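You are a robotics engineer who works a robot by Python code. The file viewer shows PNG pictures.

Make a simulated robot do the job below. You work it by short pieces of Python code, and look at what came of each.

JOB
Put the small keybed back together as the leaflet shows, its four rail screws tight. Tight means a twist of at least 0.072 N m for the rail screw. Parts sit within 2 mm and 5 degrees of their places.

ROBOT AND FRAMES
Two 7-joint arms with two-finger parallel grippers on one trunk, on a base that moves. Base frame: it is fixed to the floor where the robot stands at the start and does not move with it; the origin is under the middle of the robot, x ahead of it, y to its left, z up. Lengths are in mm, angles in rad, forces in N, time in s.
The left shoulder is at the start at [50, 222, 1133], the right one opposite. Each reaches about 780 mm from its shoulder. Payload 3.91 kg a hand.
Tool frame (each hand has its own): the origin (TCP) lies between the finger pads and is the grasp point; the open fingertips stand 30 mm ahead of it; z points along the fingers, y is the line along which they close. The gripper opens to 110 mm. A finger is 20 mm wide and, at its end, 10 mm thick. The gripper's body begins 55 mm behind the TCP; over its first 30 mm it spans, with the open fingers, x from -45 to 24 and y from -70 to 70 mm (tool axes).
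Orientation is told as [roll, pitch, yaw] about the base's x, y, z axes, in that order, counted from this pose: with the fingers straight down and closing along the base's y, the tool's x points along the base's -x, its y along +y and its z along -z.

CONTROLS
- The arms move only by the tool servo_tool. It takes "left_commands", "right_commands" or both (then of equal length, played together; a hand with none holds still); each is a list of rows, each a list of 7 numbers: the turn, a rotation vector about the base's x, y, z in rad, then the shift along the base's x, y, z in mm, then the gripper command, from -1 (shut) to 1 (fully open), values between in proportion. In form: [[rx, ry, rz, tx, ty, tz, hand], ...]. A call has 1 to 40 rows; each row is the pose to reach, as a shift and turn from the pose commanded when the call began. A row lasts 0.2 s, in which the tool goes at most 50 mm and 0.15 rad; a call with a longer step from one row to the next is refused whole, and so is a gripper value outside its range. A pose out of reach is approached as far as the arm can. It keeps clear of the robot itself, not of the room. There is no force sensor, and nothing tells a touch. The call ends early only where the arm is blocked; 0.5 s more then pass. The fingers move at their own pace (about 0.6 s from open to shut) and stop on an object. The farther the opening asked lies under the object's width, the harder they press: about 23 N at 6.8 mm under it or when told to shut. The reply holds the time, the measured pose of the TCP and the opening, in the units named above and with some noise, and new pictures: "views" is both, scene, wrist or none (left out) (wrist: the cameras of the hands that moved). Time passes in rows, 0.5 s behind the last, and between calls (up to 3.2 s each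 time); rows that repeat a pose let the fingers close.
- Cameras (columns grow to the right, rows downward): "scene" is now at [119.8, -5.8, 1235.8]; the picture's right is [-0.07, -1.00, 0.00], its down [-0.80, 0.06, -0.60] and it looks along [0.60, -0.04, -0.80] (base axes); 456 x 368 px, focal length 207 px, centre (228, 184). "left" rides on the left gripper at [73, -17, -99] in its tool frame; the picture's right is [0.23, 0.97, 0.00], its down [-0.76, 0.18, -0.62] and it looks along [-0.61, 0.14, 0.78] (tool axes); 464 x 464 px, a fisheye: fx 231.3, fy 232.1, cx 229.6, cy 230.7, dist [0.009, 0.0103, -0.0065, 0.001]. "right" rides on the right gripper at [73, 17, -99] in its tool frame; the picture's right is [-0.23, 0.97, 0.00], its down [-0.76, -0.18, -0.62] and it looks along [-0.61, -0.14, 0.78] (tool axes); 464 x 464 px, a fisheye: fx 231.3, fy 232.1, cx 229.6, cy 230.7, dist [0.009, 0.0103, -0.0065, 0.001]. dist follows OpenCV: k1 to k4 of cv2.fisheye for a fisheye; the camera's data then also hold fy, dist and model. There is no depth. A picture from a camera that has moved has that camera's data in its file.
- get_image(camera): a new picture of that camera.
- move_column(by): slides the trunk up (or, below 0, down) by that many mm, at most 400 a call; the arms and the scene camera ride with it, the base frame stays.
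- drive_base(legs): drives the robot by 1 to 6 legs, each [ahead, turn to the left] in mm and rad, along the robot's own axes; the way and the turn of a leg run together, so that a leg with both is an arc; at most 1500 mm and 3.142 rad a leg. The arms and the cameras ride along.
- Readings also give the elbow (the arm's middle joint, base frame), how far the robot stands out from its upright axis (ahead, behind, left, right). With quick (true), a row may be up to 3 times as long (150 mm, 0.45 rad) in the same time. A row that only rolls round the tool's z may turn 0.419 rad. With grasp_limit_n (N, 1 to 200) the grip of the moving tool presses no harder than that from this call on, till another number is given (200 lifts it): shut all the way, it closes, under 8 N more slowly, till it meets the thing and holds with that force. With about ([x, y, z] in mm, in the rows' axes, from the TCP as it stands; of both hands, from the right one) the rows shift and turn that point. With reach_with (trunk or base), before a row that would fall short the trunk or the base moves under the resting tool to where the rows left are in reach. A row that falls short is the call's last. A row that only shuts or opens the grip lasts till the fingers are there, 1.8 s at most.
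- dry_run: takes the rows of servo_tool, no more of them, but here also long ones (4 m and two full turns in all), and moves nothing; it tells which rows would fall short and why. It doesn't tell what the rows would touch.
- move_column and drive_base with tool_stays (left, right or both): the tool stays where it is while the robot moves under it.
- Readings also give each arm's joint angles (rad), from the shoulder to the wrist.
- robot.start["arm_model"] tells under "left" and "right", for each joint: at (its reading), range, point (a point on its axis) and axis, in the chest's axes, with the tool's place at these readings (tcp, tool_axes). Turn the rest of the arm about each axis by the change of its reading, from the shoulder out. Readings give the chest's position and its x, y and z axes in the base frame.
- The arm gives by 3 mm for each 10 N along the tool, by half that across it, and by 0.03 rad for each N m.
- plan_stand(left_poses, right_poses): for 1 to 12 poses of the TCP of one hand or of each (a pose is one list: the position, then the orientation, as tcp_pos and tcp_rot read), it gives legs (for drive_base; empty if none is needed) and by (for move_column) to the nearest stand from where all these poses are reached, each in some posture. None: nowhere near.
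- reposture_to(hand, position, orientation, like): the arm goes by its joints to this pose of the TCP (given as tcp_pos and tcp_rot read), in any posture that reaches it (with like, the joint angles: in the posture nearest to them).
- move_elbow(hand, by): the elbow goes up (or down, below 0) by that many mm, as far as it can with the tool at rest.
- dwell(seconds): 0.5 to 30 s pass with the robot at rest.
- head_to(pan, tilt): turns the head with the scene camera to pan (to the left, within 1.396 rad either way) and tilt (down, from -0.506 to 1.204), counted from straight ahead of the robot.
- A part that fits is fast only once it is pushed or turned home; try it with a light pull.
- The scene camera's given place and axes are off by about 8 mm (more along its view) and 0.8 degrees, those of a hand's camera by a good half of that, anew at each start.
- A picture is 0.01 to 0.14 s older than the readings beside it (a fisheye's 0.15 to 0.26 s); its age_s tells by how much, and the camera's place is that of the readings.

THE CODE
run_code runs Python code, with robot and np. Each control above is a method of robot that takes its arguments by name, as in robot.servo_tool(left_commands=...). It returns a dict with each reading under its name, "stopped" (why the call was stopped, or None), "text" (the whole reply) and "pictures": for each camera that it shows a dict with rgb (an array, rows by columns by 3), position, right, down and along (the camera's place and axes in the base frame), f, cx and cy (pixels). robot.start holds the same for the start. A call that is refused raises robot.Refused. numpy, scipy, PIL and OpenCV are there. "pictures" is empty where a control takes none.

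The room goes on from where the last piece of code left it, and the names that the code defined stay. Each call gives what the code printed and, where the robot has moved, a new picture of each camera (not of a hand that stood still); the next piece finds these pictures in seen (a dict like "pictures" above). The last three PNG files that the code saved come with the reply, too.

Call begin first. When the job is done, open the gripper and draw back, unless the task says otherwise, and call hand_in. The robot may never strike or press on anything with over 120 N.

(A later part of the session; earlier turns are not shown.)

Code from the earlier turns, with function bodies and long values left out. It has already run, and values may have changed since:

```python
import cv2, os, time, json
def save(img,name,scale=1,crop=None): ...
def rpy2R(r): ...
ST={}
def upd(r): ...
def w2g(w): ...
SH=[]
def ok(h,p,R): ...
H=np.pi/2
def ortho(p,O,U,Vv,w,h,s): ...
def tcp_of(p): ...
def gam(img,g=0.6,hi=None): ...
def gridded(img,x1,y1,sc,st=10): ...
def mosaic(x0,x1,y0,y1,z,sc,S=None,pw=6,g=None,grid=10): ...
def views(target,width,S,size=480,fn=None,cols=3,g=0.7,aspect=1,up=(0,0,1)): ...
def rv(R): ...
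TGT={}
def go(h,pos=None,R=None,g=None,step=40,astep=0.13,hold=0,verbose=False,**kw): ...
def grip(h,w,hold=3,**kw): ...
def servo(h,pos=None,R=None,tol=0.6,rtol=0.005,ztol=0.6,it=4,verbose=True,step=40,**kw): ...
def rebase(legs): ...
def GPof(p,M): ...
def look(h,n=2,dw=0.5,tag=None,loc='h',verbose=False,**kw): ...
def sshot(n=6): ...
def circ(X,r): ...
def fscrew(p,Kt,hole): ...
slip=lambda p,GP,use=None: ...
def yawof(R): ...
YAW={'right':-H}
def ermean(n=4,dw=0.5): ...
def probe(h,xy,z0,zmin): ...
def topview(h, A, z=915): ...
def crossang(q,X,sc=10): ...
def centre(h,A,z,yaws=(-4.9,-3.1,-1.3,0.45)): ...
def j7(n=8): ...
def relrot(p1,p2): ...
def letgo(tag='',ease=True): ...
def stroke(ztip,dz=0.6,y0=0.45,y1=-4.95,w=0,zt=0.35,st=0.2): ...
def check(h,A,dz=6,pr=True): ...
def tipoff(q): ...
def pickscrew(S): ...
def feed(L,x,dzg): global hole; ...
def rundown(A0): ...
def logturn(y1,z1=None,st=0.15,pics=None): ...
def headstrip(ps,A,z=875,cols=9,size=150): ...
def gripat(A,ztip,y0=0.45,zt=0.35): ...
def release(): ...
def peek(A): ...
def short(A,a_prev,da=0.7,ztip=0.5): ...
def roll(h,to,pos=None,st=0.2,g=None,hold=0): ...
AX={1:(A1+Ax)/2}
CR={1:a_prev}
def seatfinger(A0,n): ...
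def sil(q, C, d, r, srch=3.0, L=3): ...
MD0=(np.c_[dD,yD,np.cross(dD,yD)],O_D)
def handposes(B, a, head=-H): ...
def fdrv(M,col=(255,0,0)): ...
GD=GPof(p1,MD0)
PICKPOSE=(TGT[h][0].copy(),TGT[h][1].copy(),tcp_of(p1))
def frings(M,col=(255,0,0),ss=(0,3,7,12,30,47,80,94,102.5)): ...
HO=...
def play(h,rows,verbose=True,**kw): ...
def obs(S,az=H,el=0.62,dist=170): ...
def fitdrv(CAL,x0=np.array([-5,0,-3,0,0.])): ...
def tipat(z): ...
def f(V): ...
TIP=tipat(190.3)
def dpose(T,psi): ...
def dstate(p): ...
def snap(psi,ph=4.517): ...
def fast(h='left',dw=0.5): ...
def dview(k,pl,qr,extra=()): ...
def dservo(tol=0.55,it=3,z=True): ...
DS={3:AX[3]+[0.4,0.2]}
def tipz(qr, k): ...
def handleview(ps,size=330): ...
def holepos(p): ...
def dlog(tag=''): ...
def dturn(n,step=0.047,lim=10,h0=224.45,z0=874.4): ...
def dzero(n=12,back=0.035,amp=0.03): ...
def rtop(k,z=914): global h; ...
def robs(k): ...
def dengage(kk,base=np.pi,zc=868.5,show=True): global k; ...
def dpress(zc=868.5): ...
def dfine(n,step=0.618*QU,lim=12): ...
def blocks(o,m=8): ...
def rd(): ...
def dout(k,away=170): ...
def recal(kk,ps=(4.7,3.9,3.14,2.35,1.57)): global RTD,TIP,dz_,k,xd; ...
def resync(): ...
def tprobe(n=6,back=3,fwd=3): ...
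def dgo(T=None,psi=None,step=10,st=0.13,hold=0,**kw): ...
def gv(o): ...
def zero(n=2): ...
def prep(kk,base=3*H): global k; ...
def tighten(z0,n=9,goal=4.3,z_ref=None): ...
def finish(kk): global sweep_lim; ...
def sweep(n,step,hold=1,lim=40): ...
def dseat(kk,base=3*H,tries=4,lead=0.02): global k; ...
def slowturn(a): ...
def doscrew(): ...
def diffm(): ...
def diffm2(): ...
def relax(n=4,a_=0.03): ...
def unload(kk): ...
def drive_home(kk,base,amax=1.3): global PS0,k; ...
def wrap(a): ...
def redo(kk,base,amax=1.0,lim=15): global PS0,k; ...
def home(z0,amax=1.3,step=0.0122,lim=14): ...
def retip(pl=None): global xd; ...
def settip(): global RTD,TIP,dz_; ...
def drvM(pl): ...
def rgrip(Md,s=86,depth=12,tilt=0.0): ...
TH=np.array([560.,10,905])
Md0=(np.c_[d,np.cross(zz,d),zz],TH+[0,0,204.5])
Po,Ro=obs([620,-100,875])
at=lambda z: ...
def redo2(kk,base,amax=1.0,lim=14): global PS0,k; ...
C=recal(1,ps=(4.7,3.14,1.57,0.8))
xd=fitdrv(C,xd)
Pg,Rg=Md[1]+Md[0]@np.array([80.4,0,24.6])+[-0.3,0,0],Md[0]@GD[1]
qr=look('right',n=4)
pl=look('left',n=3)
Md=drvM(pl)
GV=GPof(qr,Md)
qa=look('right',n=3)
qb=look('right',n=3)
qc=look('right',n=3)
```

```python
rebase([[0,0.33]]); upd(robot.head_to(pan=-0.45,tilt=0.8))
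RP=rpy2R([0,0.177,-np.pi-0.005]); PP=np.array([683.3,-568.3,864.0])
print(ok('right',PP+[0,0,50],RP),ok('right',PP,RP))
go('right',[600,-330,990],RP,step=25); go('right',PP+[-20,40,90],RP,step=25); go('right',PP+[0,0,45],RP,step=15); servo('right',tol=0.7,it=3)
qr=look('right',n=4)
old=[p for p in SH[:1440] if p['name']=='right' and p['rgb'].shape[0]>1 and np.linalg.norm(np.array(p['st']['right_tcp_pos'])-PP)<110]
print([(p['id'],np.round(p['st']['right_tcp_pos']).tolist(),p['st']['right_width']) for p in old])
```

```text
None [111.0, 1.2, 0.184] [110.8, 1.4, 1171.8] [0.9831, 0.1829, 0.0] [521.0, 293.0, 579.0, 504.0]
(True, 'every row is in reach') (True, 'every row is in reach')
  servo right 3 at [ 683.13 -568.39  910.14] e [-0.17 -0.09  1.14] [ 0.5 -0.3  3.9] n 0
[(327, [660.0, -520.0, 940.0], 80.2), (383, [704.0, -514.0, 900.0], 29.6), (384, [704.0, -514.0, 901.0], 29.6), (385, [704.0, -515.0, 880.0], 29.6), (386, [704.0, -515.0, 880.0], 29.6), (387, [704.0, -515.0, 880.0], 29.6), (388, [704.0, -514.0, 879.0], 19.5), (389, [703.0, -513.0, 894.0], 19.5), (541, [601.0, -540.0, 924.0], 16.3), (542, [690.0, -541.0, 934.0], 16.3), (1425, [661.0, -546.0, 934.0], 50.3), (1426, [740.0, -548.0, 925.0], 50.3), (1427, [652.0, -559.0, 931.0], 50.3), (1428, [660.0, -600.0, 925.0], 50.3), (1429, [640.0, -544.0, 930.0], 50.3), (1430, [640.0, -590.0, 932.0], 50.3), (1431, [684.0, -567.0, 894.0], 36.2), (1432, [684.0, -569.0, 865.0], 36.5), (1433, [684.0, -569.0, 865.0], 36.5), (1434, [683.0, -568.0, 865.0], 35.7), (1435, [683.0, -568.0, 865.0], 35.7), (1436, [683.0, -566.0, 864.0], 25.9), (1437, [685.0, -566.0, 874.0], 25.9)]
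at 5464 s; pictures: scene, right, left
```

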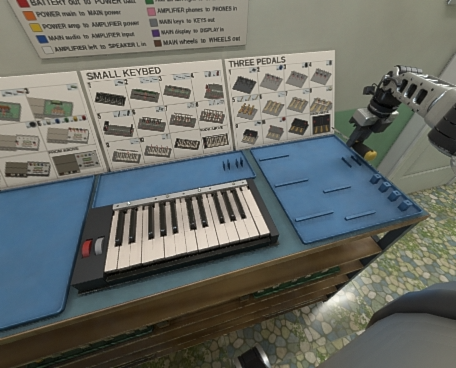

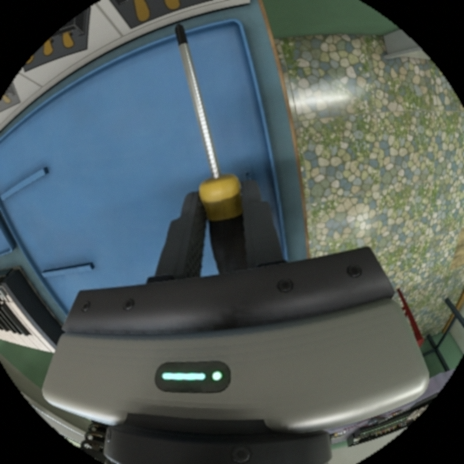

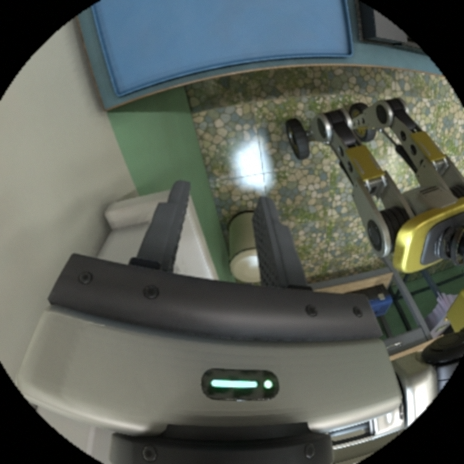

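```python
def orth(p,z=829): return gam(ortho(p,[840,-500,z],[0,-1,0],[-1,0,0],130,240,3),0.7)
go('right',PP+[-40,30,62],RP,step=15); q2=look('right',n=4); go('right',PP+[0,0,32],RP,step=12); servo('right',tol=0.7,it=2); q3=look('right',n=4)
ims=[gridded(np.ascontiguousarray(orth(p)),840,-500,3,20) for p in(SH[1431],q3,q2)]
save(np.hstack(ims),'a.png')
def edges(p,z=829):
    im=ortho(p,[840,-500,z],[0,-1,0],[-1,0,0],130,240,5).astype(np.float32).mean(2)
    a=im[5*50:5*100].mean(0); b=im[:5*60,5*10:5*45].mean(1); return a,b
from scipy.signal import correlate
a0,b0=edges(SH[1431]); a1,b1=edges(q3)
for nm,u,v,lo,hi in(('y',a0,a1,5*85,5*125),('x',b0,b1,5*5,5*55)):
    gu,gv_=np.gradient(u)[lo:hi],np.gradient(v)[lo:hi]; c=correlate(gv_,gu,'full'); print(nm,'now minus then',-(c.argmax()-len(gu)+1)/5)
```

```text
servo right 0 at [ 683.76 -568.41  895.63] e [ 0.46 -0.11 -0.37] [0.2 0.  2.8] n 0
y now minus then 1.2
x now minus then 0.6
at 5468 s; pictures: scene, right, a.png
```

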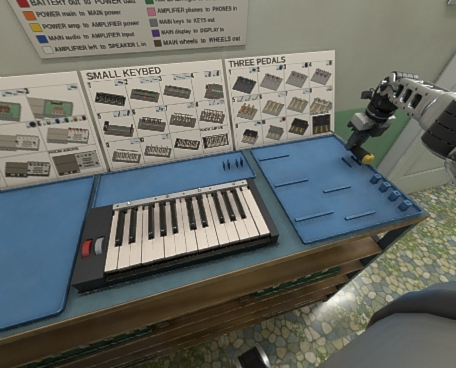

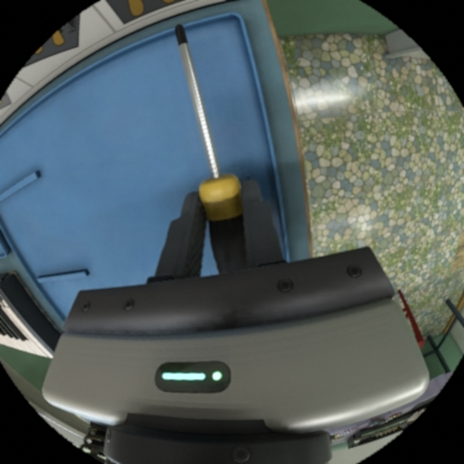

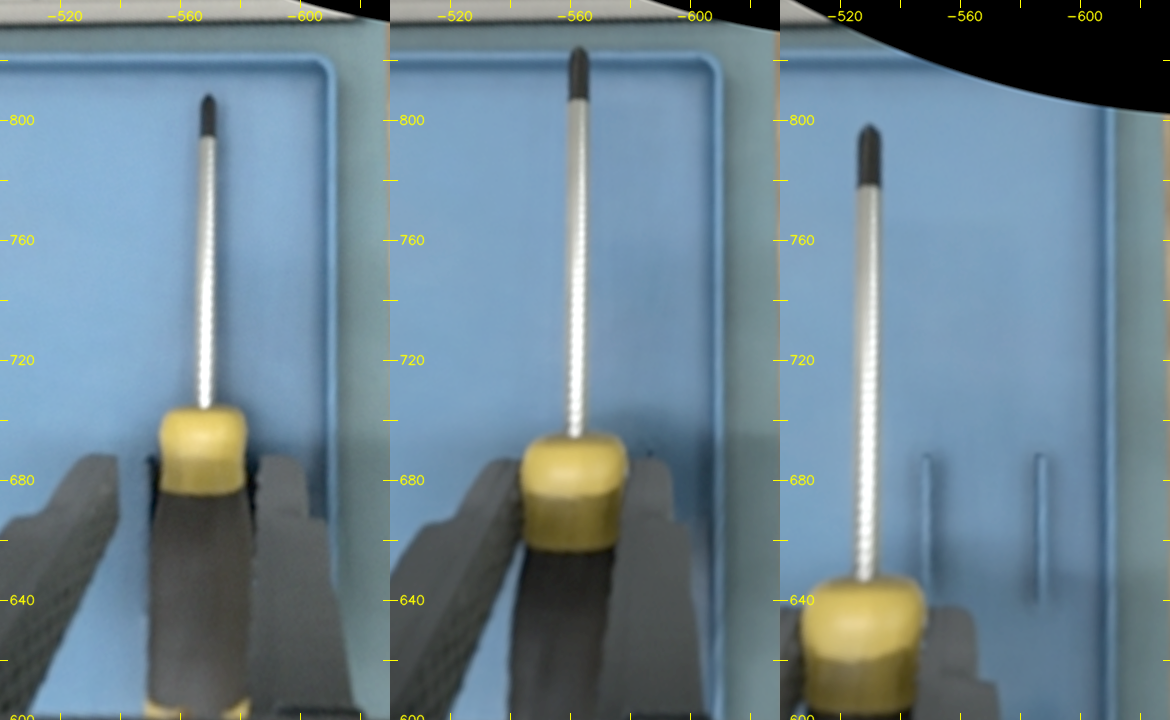

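```python
PP=np.array([683.9,-567.5,864.8])
go('right',PP+[0,0,16],RP,step=5); servo('right',tol=0.6,it=2)
for dz in(11,7,4,2,0.8,0):
    go('right',PP+[0,0,dz],step=1.5); p=look('right',n=1,dw=0.5); t,R=tcp_of(p); print(dz,t.round(2),'lag %.1f'%(t[2]-PP[2]-dz),(rv(R@RP.T)*1000).round(1),ST['right_width'])
    if t[2]-PP[2]-dz>2.2: break
q4=look('right',n=4)
save(np.hstack([gridded(np.ascontiguousarray(orth(p,836)),840,-500,3,20) for p in(SH[1436],q4)]),'a.png')
```

```text
servo right 0 at [ 683.57 -567.65  881.15] e [-0.33 -0.15  0.35] [ 0.9 -0.   2.7] n 0
11 [ 683.29 -567.63  876.76] lag 1.0 [ 1.5 -0.3  3.5] 26.0
7 [ 683.47 -567.81  872.55] lag 0.7 [ 0.7 -0.2  3.7] 26.0
4 [ 683.5  -567.61  870.05] lag 1.3 [ 1.2 -0.1  3. ] 26.0
2 [ 683.23 -567.77  867.72] lag 0.9 [ 0.2 -0.1  2.9] 26.0
0.8 [ 682.99 -566.98  866.41] lag 0.8 [1.  0.6 3.6] 26.0
0 [ 683.06 -566.93  866.03] lag 1.2 [0.9 0.5 3.7] 26.0
at 5478 s; pictures: scene, right, a.png
```

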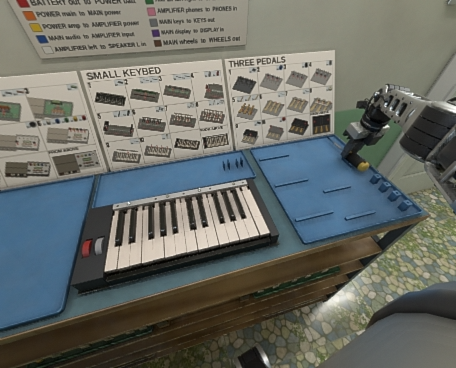

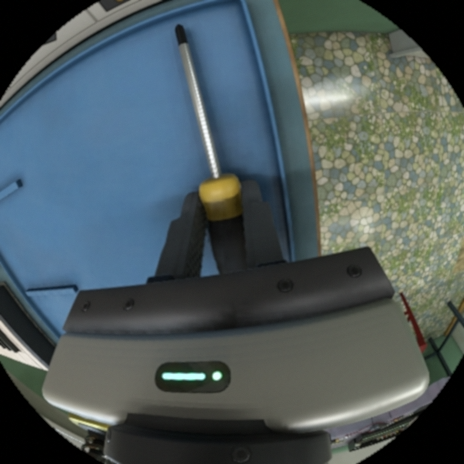

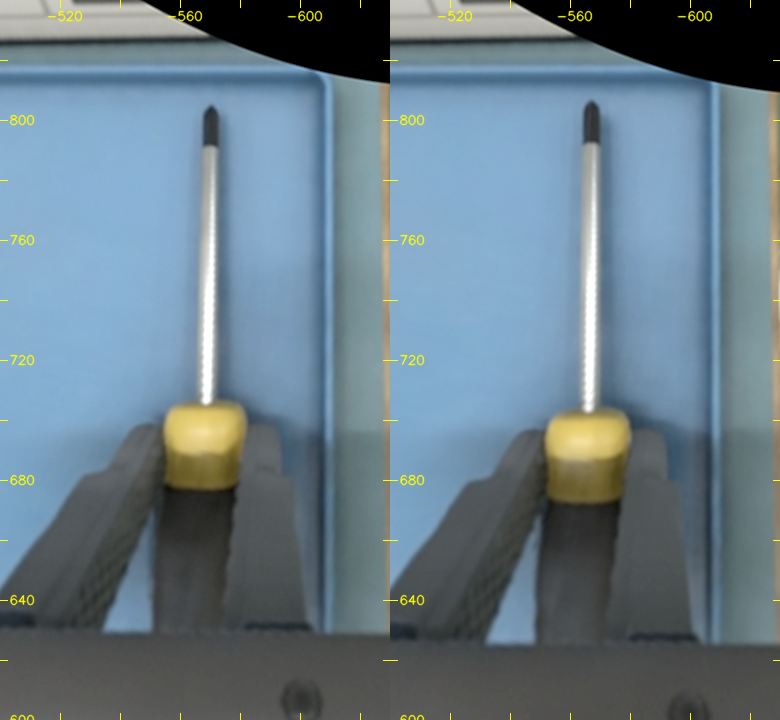

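```python
go('right',PP+[0.5,-0.4,-1.0],step=1); p=look('right',n=1,dw=0.5); print(tcp_of(p)[0])
grip('right',25.5,hold=3); grip('right',29.5,hold=4); upd(robot.dwell(seconds=0.8)); q5=look('right',n=3); grip('right',37,hold=3)
go('right',PP+[0,0,8],step=3); go('right',PP+[0,0,32],step=8); q6=look('right',n=4)
go('right',PP+[-45,22,66],step=15); q7=look('right',n=4)
save(np.hstack([gridded(np.ascontiguousarray(gam(ortho(p,[840,-510,836],[0,-1,0],[-1,0,0],110,250,3),0.7)),840,-510,3,20) for p in(SH[1431],q6,SH[1429],q7)]),'a.png')
```

```text
[ 684.13 -567.72  866.36]
  grip right asked 25.5 reads 26.0
  grip right asked 29.5 reads 29.8
  grip right asked 37 reads 36.6
at 5487 s; pictures: scene, right, a.png
```

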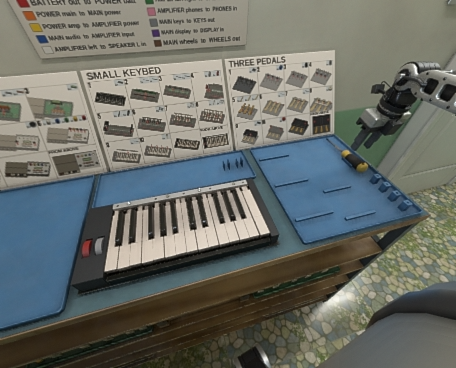

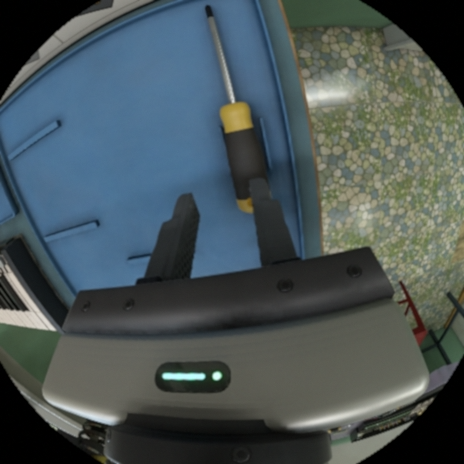

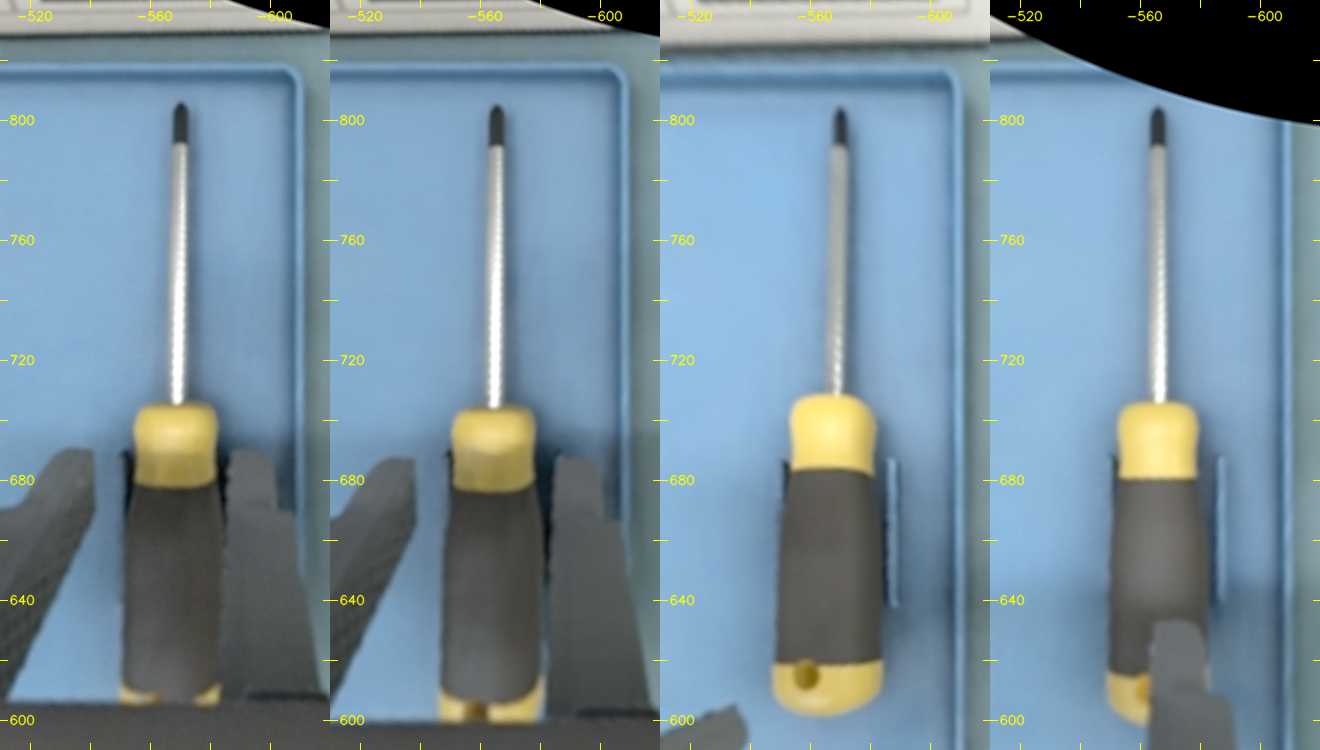

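```python
go('right',[600,-480,990],[0,0,-np.pi],g=w2g(60)); go('right',[500,-350,1000],[0,0,-np.pi])
rebase([[0,-0.18]]); upd(robot.head_to(pan=0.0,tilt=0.85))
FS=[]; h='right'
for y in(-150,-60,30):
    go('right',[480,y,975],[0,0,-np.pi]); FS.append(look('right',n=4))
go('right',[500,-60,950],[0,0,-np.pi]); YAW['right']=-np.pi
for kk in(2,3,4):
    qq=topview('right',AX[kk],916); cc=crossang(qq,[*AX[kk],876]); cc=crossang(qq,[*cc[0],876]); print('screw',kk,cc[0].round(1),round(cc[1],3),'was',round(CR[kk],3)); FS.append(qq); go('right',TGT['right'][0]+[0,0,12])
go('right',[480,-250,1000],[0,0,-np.pi]); go('right',[400,-350,1030],[0,0,-np.pi])
h='left'; go('left',[470,330,1030],[0,0,np.pi],g=w2g(60))
for y in(230,140):
    go('left',[480,y,975],[0,0,np.pi]); FS.append(look('left',n=4))
go('left',[440,300,1020],[0,0,np.pi]); go('left',[400,350,1030],[0,0,np.pi])
save(mosaic(435,660,-215,275,868,2.7,S=FS,g=0.75,grid=0),'a.png')
sc=sshot(); save(views([830,20,920],360,[sc],size=1100,cols=1,g=0.9,aspect=1.7),'b.png')
```

```text
None [113.1, -0.5, 0.008] [111.3, 0.2, 1170.8] [1.0, 0.0071, 0.0] [414.0, 293.0, 579.0, 580.0]
screw 2 [622.9  47.7] -0.498 was -0.489
screw 3 [623.  -35.9] 0.704 was 0.706
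screw 4 [ 622.8 -132.5] -0.398 was -0.383
at 5520 s; pictures: scene, right, left, a.png, b.png
```

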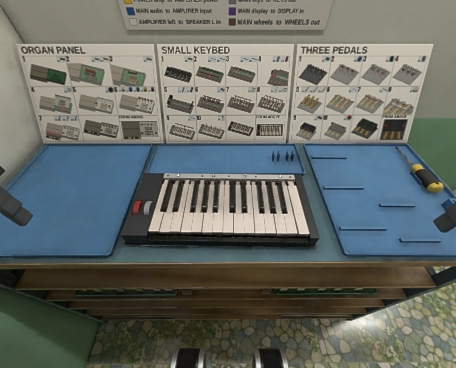

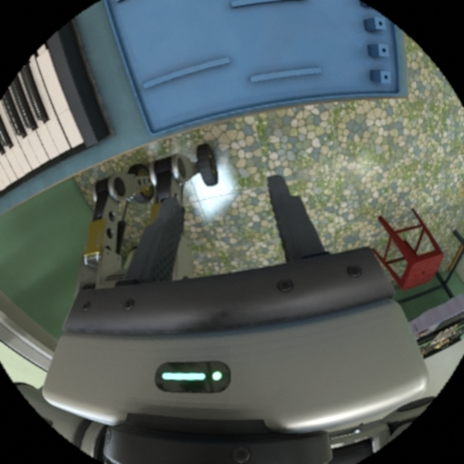

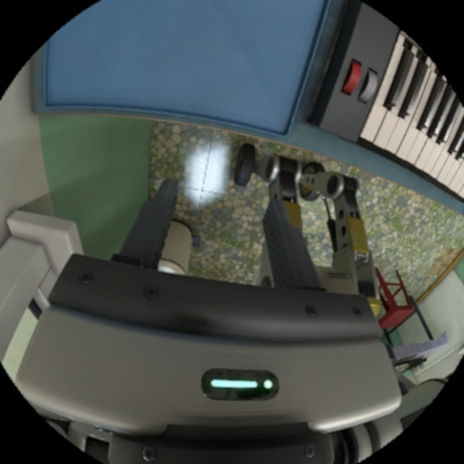

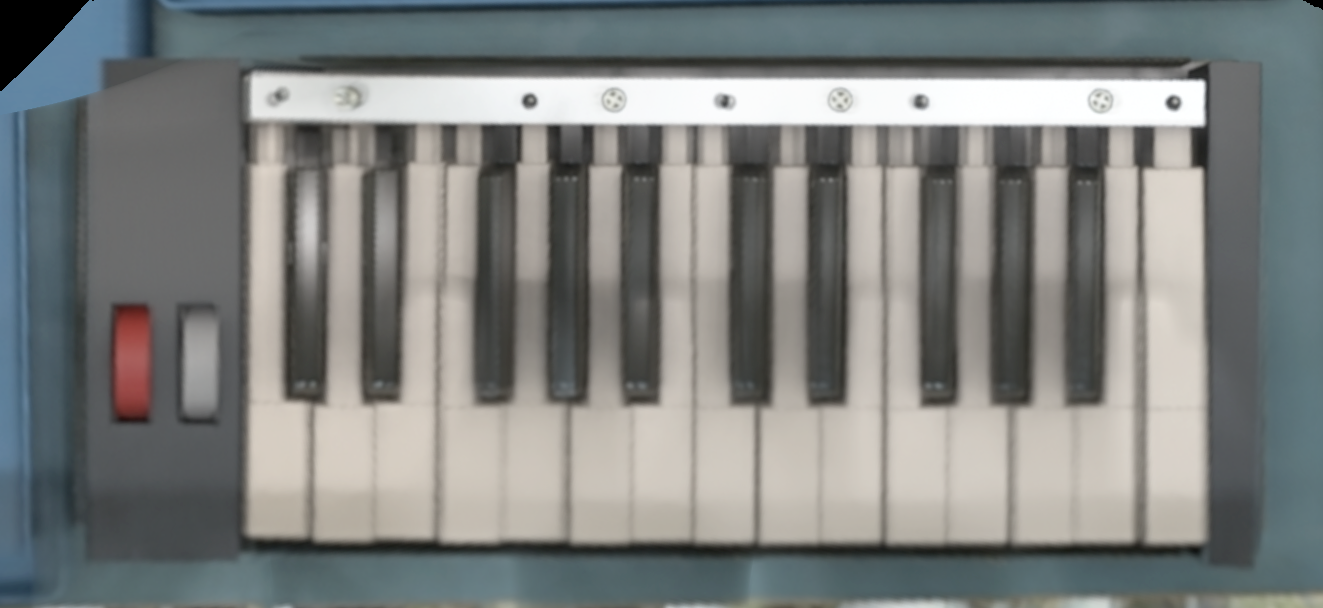

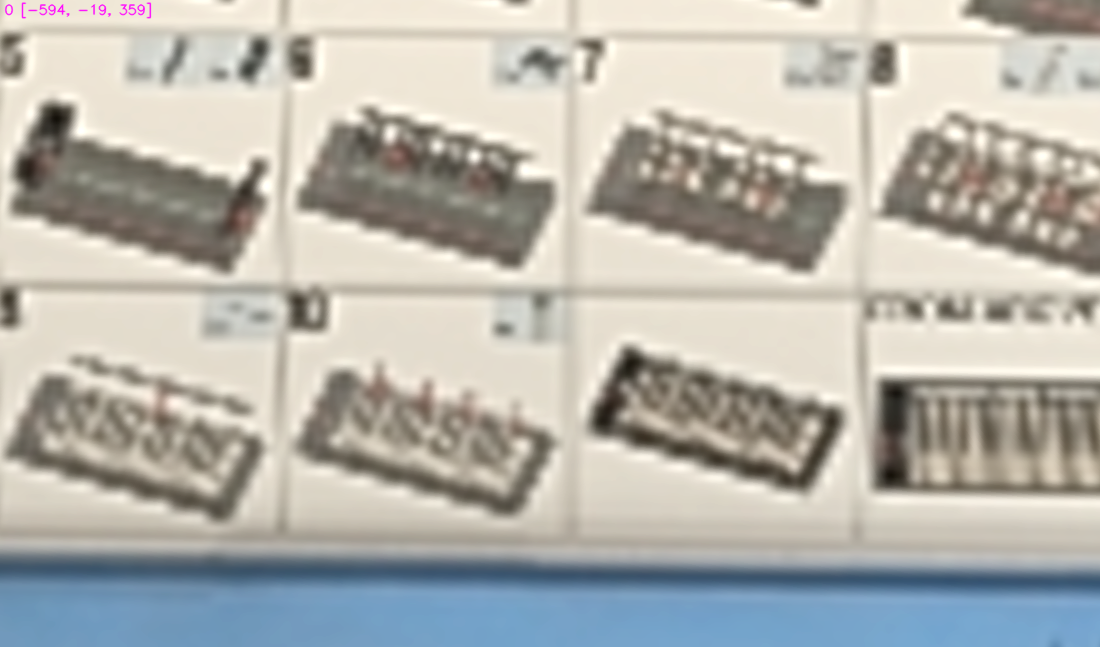

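Request:
hand_in()

```text
Handed in.
```

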